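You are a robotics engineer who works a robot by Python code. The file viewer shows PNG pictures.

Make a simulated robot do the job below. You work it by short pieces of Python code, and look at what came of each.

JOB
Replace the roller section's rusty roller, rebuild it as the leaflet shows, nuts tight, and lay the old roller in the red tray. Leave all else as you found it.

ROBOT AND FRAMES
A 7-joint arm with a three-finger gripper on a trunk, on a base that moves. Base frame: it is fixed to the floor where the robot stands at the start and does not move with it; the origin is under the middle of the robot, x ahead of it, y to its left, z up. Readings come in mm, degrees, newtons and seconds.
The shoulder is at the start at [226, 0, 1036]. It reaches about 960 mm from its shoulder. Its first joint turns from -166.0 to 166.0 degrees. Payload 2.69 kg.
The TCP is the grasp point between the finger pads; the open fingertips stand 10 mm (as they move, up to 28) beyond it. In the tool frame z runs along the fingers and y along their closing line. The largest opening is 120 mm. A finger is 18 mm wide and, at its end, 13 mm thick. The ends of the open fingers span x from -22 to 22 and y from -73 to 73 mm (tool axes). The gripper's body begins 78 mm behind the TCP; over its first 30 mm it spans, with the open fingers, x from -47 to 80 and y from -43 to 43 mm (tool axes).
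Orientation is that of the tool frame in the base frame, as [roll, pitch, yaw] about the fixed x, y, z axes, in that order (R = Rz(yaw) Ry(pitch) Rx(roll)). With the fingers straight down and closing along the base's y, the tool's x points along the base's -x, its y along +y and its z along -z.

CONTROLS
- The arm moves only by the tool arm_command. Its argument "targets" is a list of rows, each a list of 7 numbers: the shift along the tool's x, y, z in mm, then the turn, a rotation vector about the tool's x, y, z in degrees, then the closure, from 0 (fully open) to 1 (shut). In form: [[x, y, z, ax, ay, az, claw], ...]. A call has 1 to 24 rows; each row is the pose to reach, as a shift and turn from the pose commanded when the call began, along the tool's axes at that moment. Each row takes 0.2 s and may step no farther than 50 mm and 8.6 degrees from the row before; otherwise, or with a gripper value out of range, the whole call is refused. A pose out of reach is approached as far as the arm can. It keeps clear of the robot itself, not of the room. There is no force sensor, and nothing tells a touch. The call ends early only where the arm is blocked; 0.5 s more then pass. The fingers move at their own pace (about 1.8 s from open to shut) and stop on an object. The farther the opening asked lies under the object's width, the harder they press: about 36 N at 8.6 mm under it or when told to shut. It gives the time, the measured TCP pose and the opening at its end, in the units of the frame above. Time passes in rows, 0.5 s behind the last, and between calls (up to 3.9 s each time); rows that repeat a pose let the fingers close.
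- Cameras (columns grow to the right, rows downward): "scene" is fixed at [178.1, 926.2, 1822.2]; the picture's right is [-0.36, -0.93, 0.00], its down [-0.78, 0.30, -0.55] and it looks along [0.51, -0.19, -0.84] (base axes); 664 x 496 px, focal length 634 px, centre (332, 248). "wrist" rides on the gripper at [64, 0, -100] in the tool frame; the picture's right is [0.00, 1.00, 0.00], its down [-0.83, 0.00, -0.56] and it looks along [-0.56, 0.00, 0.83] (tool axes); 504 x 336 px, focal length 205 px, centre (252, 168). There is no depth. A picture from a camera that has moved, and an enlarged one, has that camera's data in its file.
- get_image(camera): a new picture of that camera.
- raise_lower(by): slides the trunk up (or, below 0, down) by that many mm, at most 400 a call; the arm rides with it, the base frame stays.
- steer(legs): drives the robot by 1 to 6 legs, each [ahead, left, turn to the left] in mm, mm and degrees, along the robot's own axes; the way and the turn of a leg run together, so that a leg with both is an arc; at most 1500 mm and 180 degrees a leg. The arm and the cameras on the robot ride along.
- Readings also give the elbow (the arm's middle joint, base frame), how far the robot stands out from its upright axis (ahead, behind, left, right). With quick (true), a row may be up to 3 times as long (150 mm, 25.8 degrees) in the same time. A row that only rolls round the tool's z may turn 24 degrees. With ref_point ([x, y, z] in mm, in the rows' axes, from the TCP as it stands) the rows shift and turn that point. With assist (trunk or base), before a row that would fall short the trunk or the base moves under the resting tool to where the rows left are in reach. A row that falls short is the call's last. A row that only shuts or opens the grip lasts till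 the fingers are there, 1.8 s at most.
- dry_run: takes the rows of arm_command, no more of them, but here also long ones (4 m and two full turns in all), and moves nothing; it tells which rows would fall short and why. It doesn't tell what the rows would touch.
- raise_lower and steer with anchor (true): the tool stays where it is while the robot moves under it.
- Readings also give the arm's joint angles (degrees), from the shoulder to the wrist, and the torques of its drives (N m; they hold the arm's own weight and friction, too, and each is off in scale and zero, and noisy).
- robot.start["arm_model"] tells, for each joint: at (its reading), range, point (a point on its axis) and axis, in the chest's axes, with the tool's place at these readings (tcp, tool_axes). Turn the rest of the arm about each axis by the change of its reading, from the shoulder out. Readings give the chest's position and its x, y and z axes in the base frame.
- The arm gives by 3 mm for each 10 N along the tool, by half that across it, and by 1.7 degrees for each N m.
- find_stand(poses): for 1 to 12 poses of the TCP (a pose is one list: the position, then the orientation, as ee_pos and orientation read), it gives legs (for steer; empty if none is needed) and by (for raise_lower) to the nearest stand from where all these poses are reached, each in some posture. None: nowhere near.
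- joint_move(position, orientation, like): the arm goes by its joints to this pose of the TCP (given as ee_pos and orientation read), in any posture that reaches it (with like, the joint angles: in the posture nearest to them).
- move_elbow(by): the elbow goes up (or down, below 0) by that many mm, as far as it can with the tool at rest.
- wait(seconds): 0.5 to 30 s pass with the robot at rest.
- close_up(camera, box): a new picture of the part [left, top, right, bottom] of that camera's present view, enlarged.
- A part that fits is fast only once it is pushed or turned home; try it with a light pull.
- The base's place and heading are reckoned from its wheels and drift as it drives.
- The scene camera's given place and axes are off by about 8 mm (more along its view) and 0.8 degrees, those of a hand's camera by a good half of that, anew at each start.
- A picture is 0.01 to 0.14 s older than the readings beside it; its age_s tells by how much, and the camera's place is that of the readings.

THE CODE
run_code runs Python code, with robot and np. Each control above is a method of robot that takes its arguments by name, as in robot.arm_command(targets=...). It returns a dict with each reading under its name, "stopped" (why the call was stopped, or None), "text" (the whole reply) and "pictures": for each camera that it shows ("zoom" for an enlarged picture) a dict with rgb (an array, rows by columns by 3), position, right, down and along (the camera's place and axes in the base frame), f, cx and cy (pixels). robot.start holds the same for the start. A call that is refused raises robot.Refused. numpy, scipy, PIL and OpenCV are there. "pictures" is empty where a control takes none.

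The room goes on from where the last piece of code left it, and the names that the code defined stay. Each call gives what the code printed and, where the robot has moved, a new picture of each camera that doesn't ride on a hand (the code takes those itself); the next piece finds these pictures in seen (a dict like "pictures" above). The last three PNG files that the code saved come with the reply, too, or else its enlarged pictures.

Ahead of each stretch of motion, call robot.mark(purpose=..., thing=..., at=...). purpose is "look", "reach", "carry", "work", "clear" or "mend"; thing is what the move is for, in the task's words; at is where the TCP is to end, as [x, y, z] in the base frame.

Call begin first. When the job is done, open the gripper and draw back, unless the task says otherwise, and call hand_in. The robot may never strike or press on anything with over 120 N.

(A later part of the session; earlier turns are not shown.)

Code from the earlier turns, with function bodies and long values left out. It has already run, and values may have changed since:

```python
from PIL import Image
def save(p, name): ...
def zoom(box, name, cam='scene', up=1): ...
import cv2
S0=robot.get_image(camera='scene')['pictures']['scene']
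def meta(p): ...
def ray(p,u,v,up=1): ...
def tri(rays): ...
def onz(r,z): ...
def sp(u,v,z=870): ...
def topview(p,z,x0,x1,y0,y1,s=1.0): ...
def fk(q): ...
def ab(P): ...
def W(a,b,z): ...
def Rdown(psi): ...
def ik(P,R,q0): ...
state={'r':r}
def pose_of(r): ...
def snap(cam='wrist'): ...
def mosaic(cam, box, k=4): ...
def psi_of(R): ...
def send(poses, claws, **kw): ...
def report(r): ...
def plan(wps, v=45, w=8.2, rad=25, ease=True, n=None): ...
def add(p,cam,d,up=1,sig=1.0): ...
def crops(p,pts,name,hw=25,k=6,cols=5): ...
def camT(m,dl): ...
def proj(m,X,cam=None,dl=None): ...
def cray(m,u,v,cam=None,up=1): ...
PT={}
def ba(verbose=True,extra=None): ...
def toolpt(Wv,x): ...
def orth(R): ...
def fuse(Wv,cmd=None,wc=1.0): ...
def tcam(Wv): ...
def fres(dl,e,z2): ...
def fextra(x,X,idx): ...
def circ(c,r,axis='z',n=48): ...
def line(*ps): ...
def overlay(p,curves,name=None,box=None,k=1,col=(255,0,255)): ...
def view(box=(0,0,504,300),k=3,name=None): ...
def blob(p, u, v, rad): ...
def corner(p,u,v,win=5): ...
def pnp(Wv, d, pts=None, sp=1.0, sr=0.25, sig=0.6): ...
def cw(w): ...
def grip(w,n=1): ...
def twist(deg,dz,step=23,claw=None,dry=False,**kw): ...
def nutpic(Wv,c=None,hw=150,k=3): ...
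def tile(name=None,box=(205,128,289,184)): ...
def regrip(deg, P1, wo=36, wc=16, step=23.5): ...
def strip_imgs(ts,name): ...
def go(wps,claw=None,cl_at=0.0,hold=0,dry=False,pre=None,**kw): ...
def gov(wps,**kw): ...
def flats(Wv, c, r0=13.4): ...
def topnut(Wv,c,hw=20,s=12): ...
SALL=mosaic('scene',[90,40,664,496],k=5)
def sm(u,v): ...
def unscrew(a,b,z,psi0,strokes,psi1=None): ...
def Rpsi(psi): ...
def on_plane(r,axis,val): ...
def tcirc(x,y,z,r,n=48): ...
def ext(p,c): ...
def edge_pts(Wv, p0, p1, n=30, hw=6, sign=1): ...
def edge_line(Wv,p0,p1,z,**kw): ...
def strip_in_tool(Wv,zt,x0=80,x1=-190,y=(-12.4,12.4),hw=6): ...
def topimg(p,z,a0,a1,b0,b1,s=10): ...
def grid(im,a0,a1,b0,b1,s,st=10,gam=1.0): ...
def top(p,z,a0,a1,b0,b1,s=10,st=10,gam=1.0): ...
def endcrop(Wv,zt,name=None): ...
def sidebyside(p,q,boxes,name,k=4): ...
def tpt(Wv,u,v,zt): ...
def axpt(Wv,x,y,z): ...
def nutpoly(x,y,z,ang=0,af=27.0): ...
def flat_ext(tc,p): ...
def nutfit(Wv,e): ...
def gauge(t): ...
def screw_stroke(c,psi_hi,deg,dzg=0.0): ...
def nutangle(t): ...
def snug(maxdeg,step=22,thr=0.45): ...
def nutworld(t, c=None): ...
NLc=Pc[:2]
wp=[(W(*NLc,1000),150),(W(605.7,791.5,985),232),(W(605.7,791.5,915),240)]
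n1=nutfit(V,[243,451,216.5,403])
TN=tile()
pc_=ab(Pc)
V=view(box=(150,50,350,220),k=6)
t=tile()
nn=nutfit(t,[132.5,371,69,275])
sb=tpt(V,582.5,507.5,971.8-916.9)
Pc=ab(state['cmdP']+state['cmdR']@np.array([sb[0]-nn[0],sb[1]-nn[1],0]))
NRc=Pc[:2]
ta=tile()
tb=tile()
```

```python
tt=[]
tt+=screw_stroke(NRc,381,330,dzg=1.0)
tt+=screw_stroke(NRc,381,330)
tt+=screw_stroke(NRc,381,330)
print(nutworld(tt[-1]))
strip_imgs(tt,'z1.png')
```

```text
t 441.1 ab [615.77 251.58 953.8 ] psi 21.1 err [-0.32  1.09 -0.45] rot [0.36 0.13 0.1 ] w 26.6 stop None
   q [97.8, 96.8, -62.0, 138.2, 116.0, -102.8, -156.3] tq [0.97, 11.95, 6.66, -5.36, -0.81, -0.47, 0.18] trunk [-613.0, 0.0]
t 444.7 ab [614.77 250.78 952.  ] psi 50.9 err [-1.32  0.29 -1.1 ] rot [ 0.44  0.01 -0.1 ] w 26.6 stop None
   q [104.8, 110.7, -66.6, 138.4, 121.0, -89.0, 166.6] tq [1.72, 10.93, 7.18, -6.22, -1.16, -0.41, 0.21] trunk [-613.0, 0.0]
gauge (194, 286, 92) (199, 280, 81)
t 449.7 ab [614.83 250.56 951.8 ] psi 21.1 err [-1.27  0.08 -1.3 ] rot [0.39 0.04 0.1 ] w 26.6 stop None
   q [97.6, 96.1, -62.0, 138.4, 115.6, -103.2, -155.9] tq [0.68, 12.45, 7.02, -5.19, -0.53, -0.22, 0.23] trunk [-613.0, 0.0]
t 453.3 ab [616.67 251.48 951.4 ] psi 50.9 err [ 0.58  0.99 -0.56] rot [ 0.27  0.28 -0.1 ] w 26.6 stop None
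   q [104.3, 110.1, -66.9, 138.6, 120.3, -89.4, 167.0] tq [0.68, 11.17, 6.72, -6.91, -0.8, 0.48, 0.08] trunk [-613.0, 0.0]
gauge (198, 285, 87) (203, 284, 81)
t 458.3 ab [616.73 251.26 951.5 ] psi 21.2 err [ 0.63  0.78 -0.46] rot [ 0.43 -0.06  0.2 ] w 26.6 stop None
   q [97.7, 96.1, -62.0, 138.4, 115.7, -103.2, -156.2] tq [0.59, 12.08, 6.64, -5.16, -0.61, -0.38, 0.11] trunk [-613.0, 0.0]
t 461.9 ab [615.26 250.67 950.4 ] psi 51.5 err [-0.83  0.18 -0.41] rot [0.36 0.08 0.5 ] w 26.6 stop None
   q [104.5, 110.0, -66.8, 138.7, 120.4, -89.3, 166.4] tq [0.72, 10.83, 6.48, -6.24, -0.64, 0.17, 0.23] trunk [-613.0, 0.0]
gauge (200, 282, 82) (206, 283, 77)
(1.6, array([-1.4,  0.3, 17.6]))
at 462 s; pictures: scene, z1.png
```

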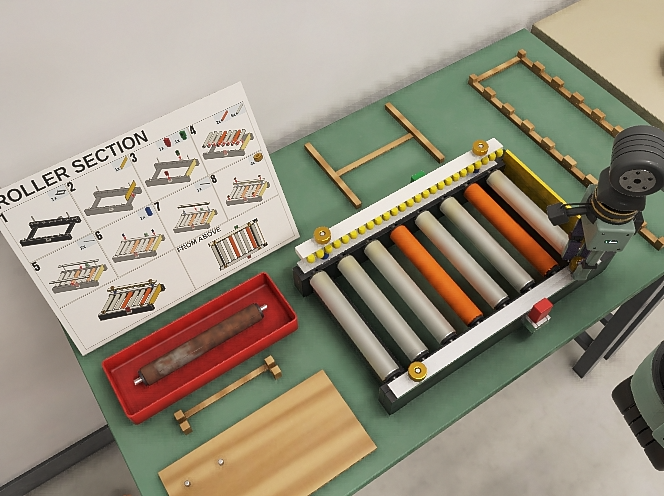

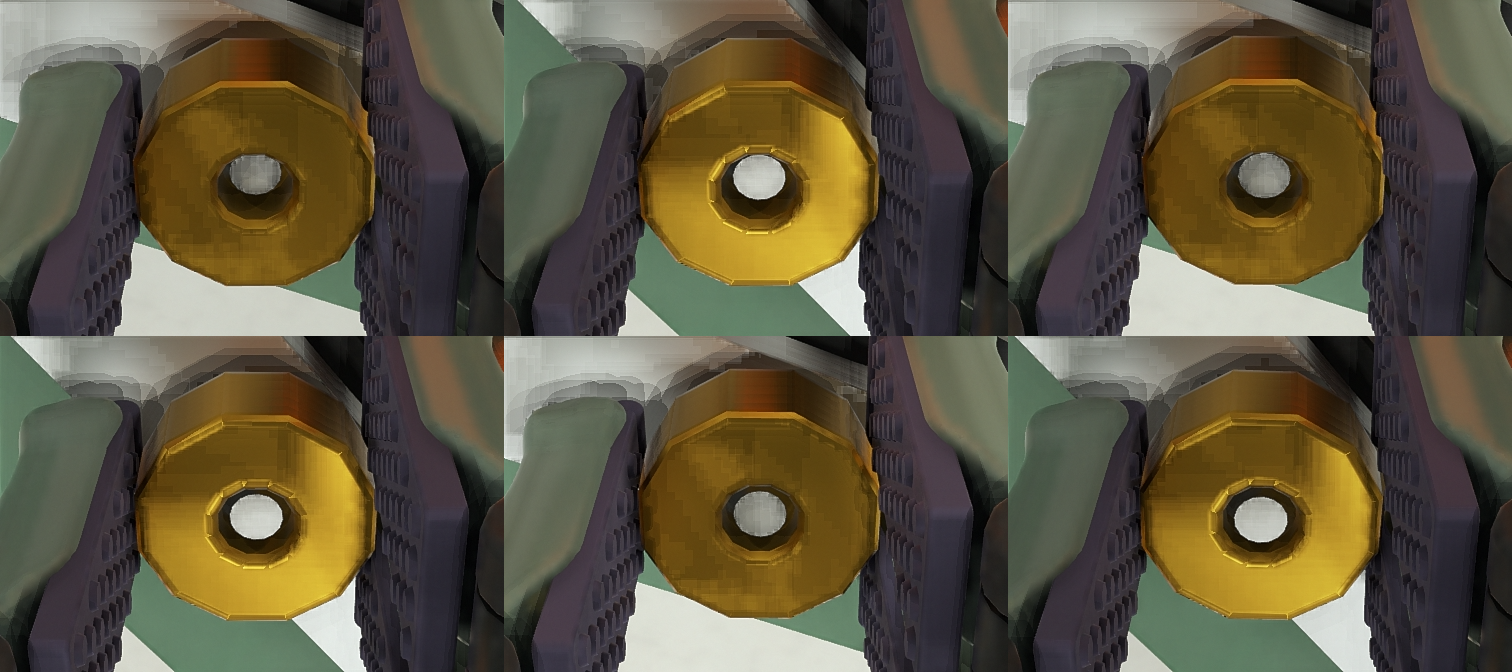

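```python
r=regrip(90,W(*NRc,state['cmdP'][2])); t2=[tile()]; print(nutworld(t2[-1]))
for dg in (23,23,23,18):
    r=twist(-dg,-0.05); t2.append(tile()); print('>>',state['psi'],r['joint torques'][6],nutworld(t2[-1]),gauge(t2[-1]))
strip_imgs(t2,'z1.png')
```

```text
t 464.4 ab [614.87 249.84 950.  ] psi 141.0 err [-1.23 -0.65 -0.81] rot [ 0.    0.11 -0.  ] w 26.6 stop None
   q [100.1, 100.7, -64.1, 138.7, 116.6, -98.4, 81.8] tq [0.32, 11.76, 6.51, -4.8, 0.05, 0.57, 0.11] trunk [-613.0, 0.0]
(0.8, array([-0.5,  0.5, 17.5]))
t 465.1 ab [614.65 249.78 949.8 ] psi 118.9 err [-1.44 -0.7  -0.96] rot [0.24 0.31 0.9 ] w 26.6 stop None
   q [102.2, 105.3, -65.4, 138.5, 118.5, -94.2, 101.5] tq [0.18, 10.98, 6.89, -5.78, 0.12, 1.02, 0.36] trunk [-613.0, 0.0]
>> 118.0 0.36 (9.4, array([-0.4,  0.5, 17.1])) (201, 279, 78)
t 465.7 ab [615.35 251.06 949.9 ] psi 95.6 err [-0.75  0.58 -0.81] rot [ 0.2  -0.01  0.6 ] w 26.6 stop None
   q [104.5, 110.1, -66.5, 138.6, 120.6, -89.4, 122.3] tq [-0.02, 10.76, 7.73, -6.96, -0.87, 0.66, 0.45] trunk [-613.0, 0.0]
>> 95.0 0.45 (-13.7, array([-1.6,  0. , 17. ])) (210, 289, 79)
t 466.4 ab [614.95 250.64 949.8 ] psi 72.6 err [-1.15  0.15 -0.86] rot [0.24 0.13 0.6 ] w 26.6 stop None
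   q [105.1, 111.4, -67.4, 138.8, 120.7, -88.0, 144.5] tq [0.35, 11.1, 7.08, -6.99, -0.98, 0.58, 0.39] trunk [-613.0, 0.0]
>> 72.0 0.39 (-5.4, array([-1. ,  0.6, 17. ])) (206, 284, 78)
t 467.1 ab [615.88 251.15 949.8 ] psi 55.0 err [-0.21  0.66 -0.81] rot [ 0.02 -0.04  1.  ] w 26.6 stop None
   q [105.2, 111.9, -67.1, 138.8, 120.9, -87.6, 162.1] tq [0.79, 10.67, 6.56, -6.04, -0.14, 0.32, 0.62] trunk [-613.0, 0.0]
>> 54.0 0.62 (6.8, array([-1.9,  0. , 17.2])) (212, 289, 77)
at 467 s; pictures: scene, z1.png
```

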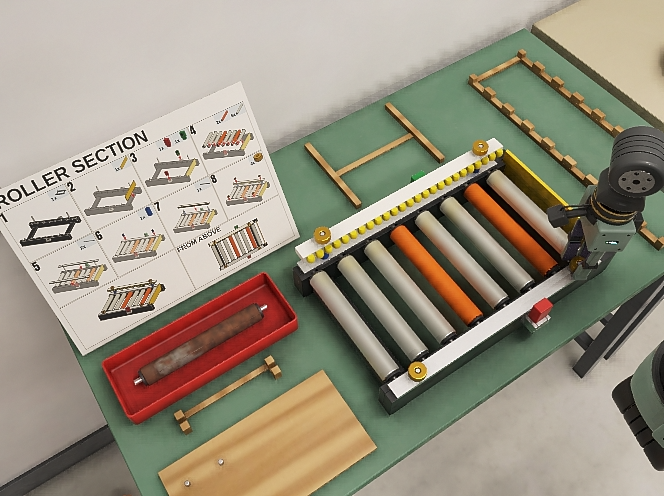

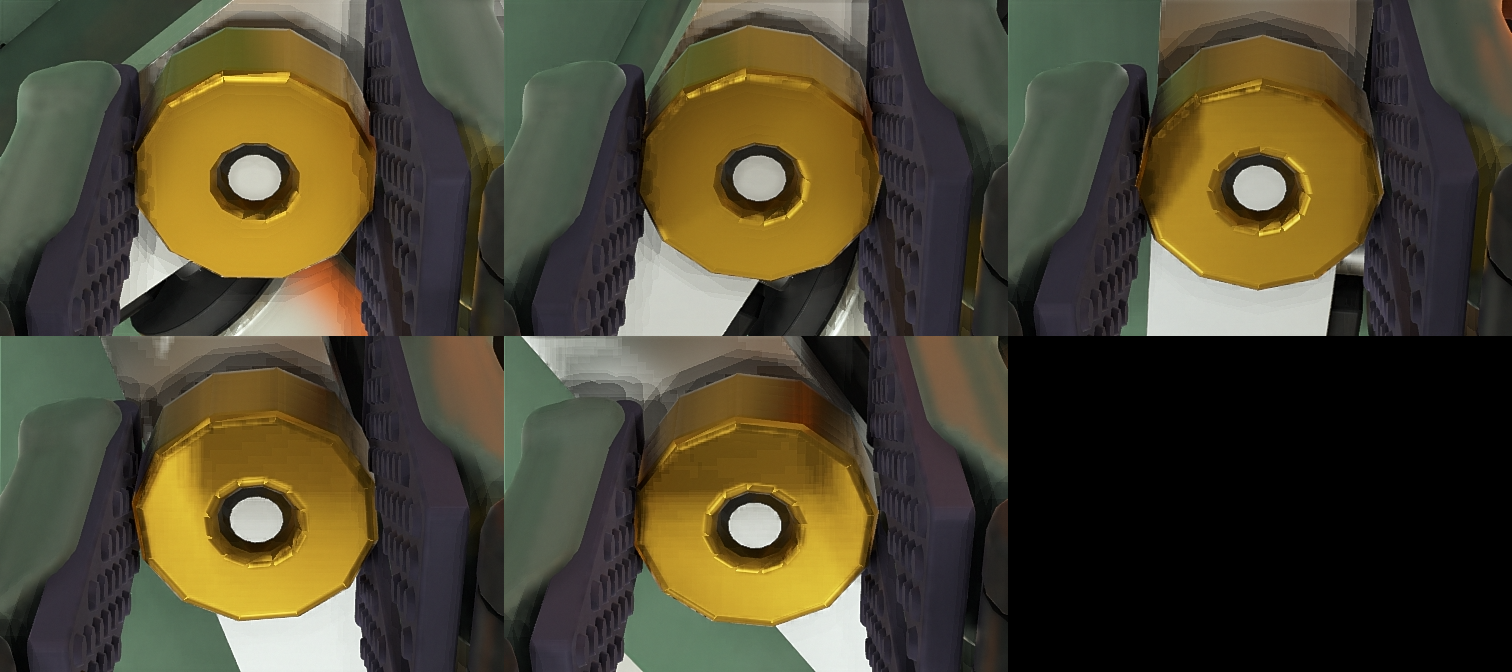

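```python
robot.mark(purpose='clear',thing='roller section',at=list(map(float,W(600,170,1075))))
r=go([(W(*NRc,1030),54),(W(600,170,1075),60)],v=36,rad=[30],pre=cw(38),claw=0.0,cl_at=0.4,hold=1)
SEND=mosaic('scene',[90,40,664,496],k=5)
overlay(SEND,[],'z1.png',box=[900,350,2750,1950],k=0.7)
rows=[]
for p in (SALL,SEND):
    rows.append(np.hstack([top(p,932.6,596,640,555,605,s=7),top(p,932.6,596,640,225,275,s=7),top(p,981,851,895,555,605,s=7),top(p,981,851,895,225,275,s=7)]))
Image.fromarray(np.vstack(rows)).save('z2.png')
S1=snap('scene'); dif=cv2.absdiff(cv2.GaussianBlur(np.asarray(S0['rgb']).astype(np.uint8),(0,0),.7),cv2.GaussianBlur(np.asarray(S1['rgb']).astype(np.uint8),(0,0),.7))
Image.fromarray(cv2.resize(np.clip(dif.astype(int)*3,0,255).astype(np.uint8),None,fx=1.6,fy=1.6)).save('z3.png')
```

```text
t 469.4 ab [ 600.3   170.19 1074.3 ] psi 60.0 err [ 0.3   0.19 -0.7 ] rot [ 0.16 -0.04  0.  ] w 120.1 stop None
   q [110.2, 110.7, -54.1, 120.5, 127.5, -107.1, 142.5] tq [0.28, 12.18, 7.17, -5.57, 0.0, 0.1, 0.1] trunk [-613.0, 0.0]
at 469 s; pictures: scene, z1.png, z2.png, z3.png
```

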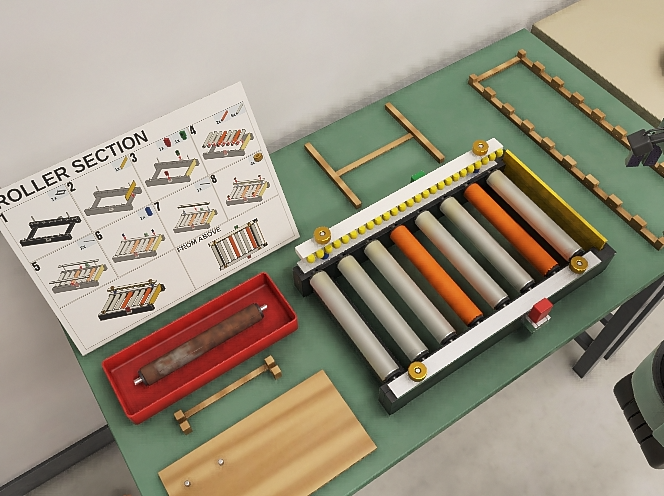

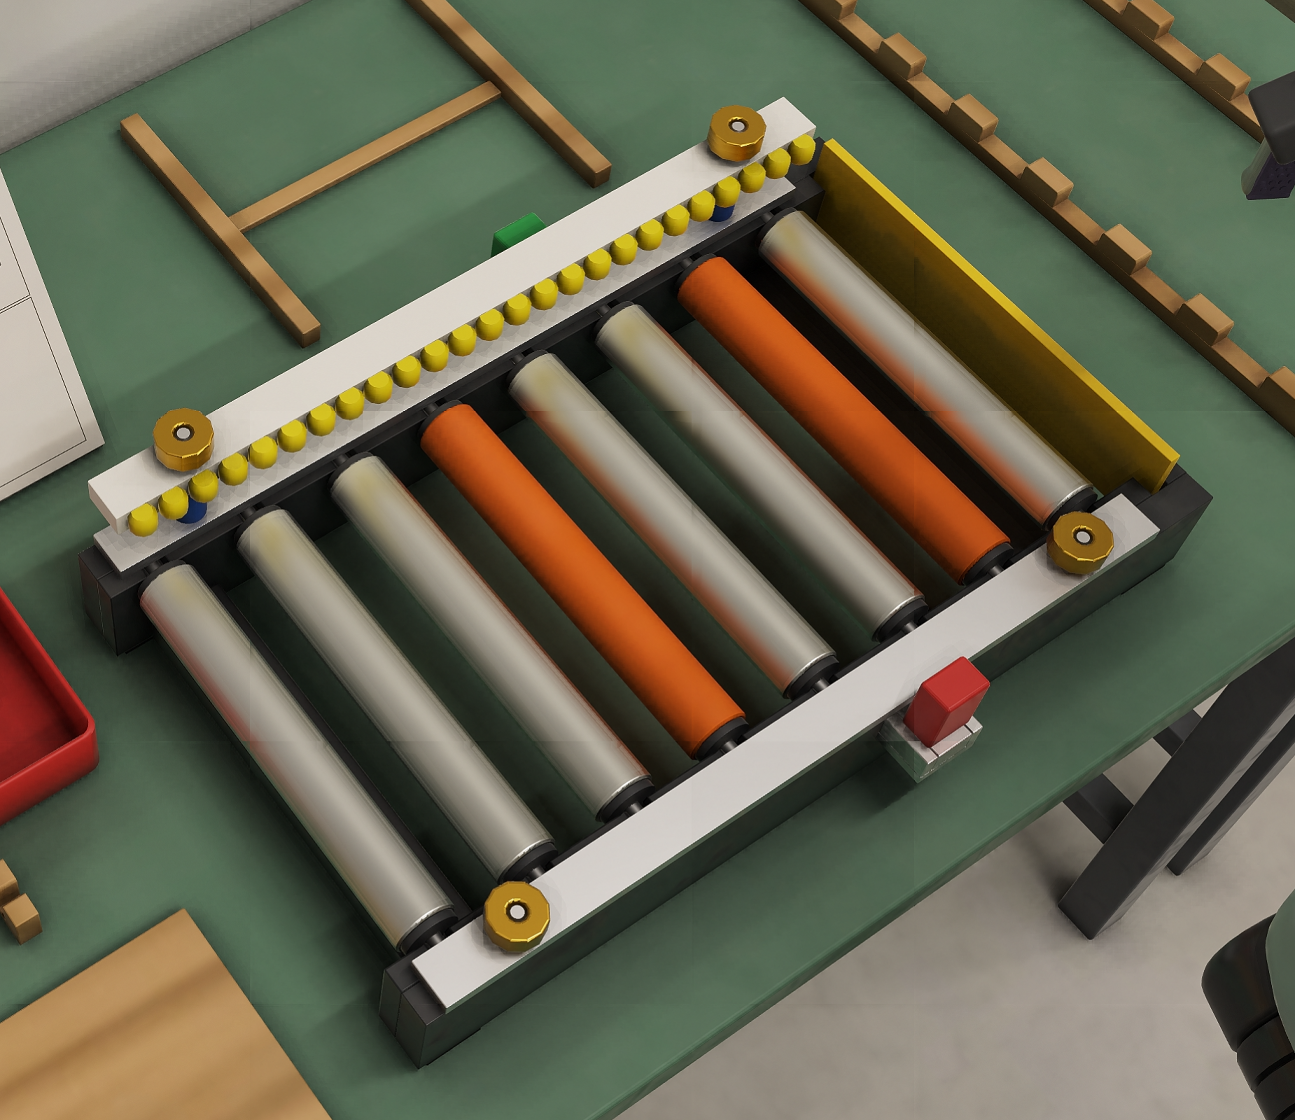

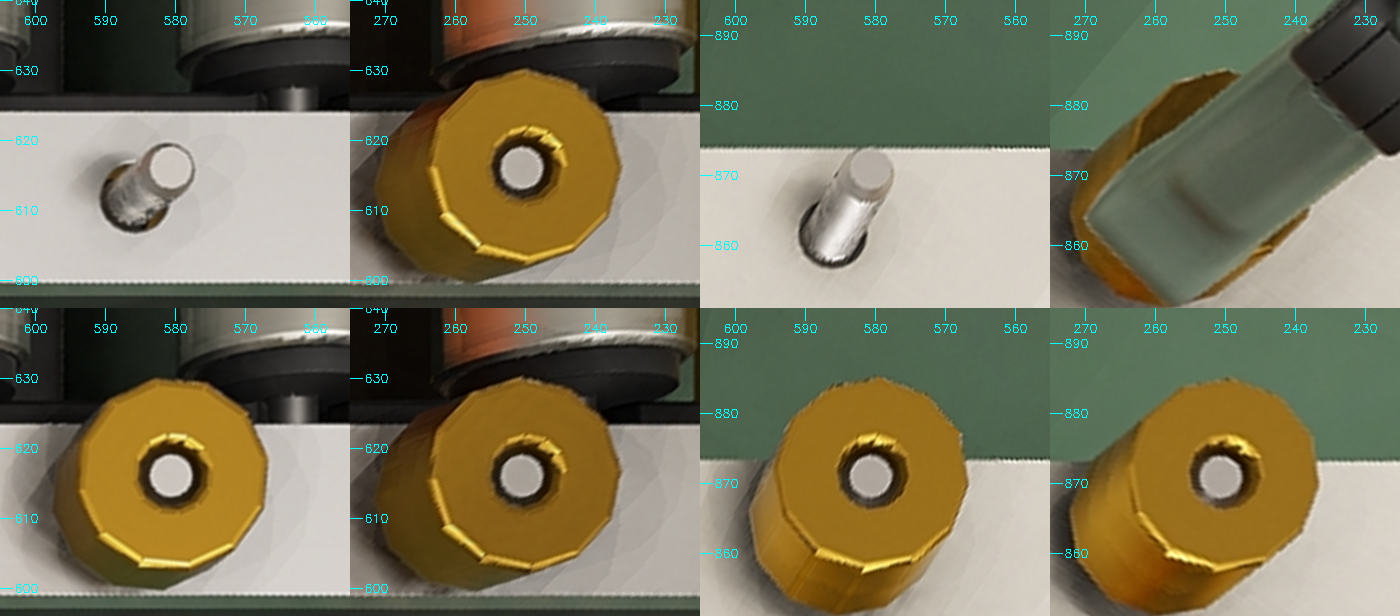

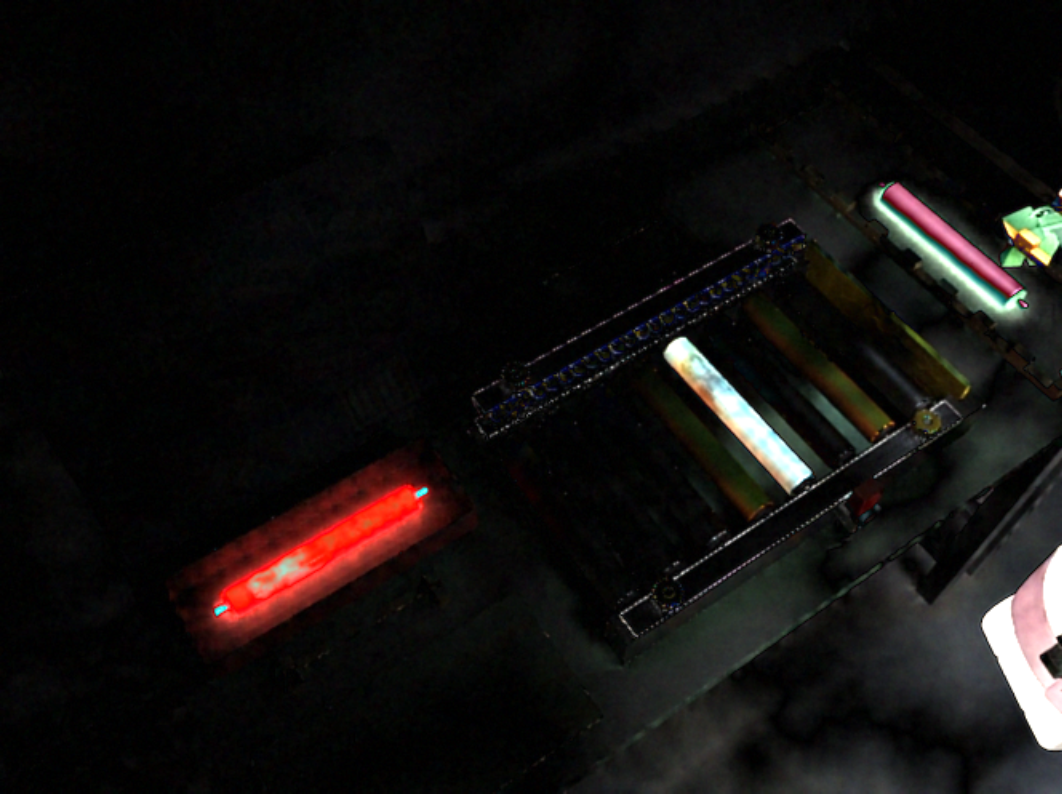

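Request:
hand_in()

```text
Handed in.
```

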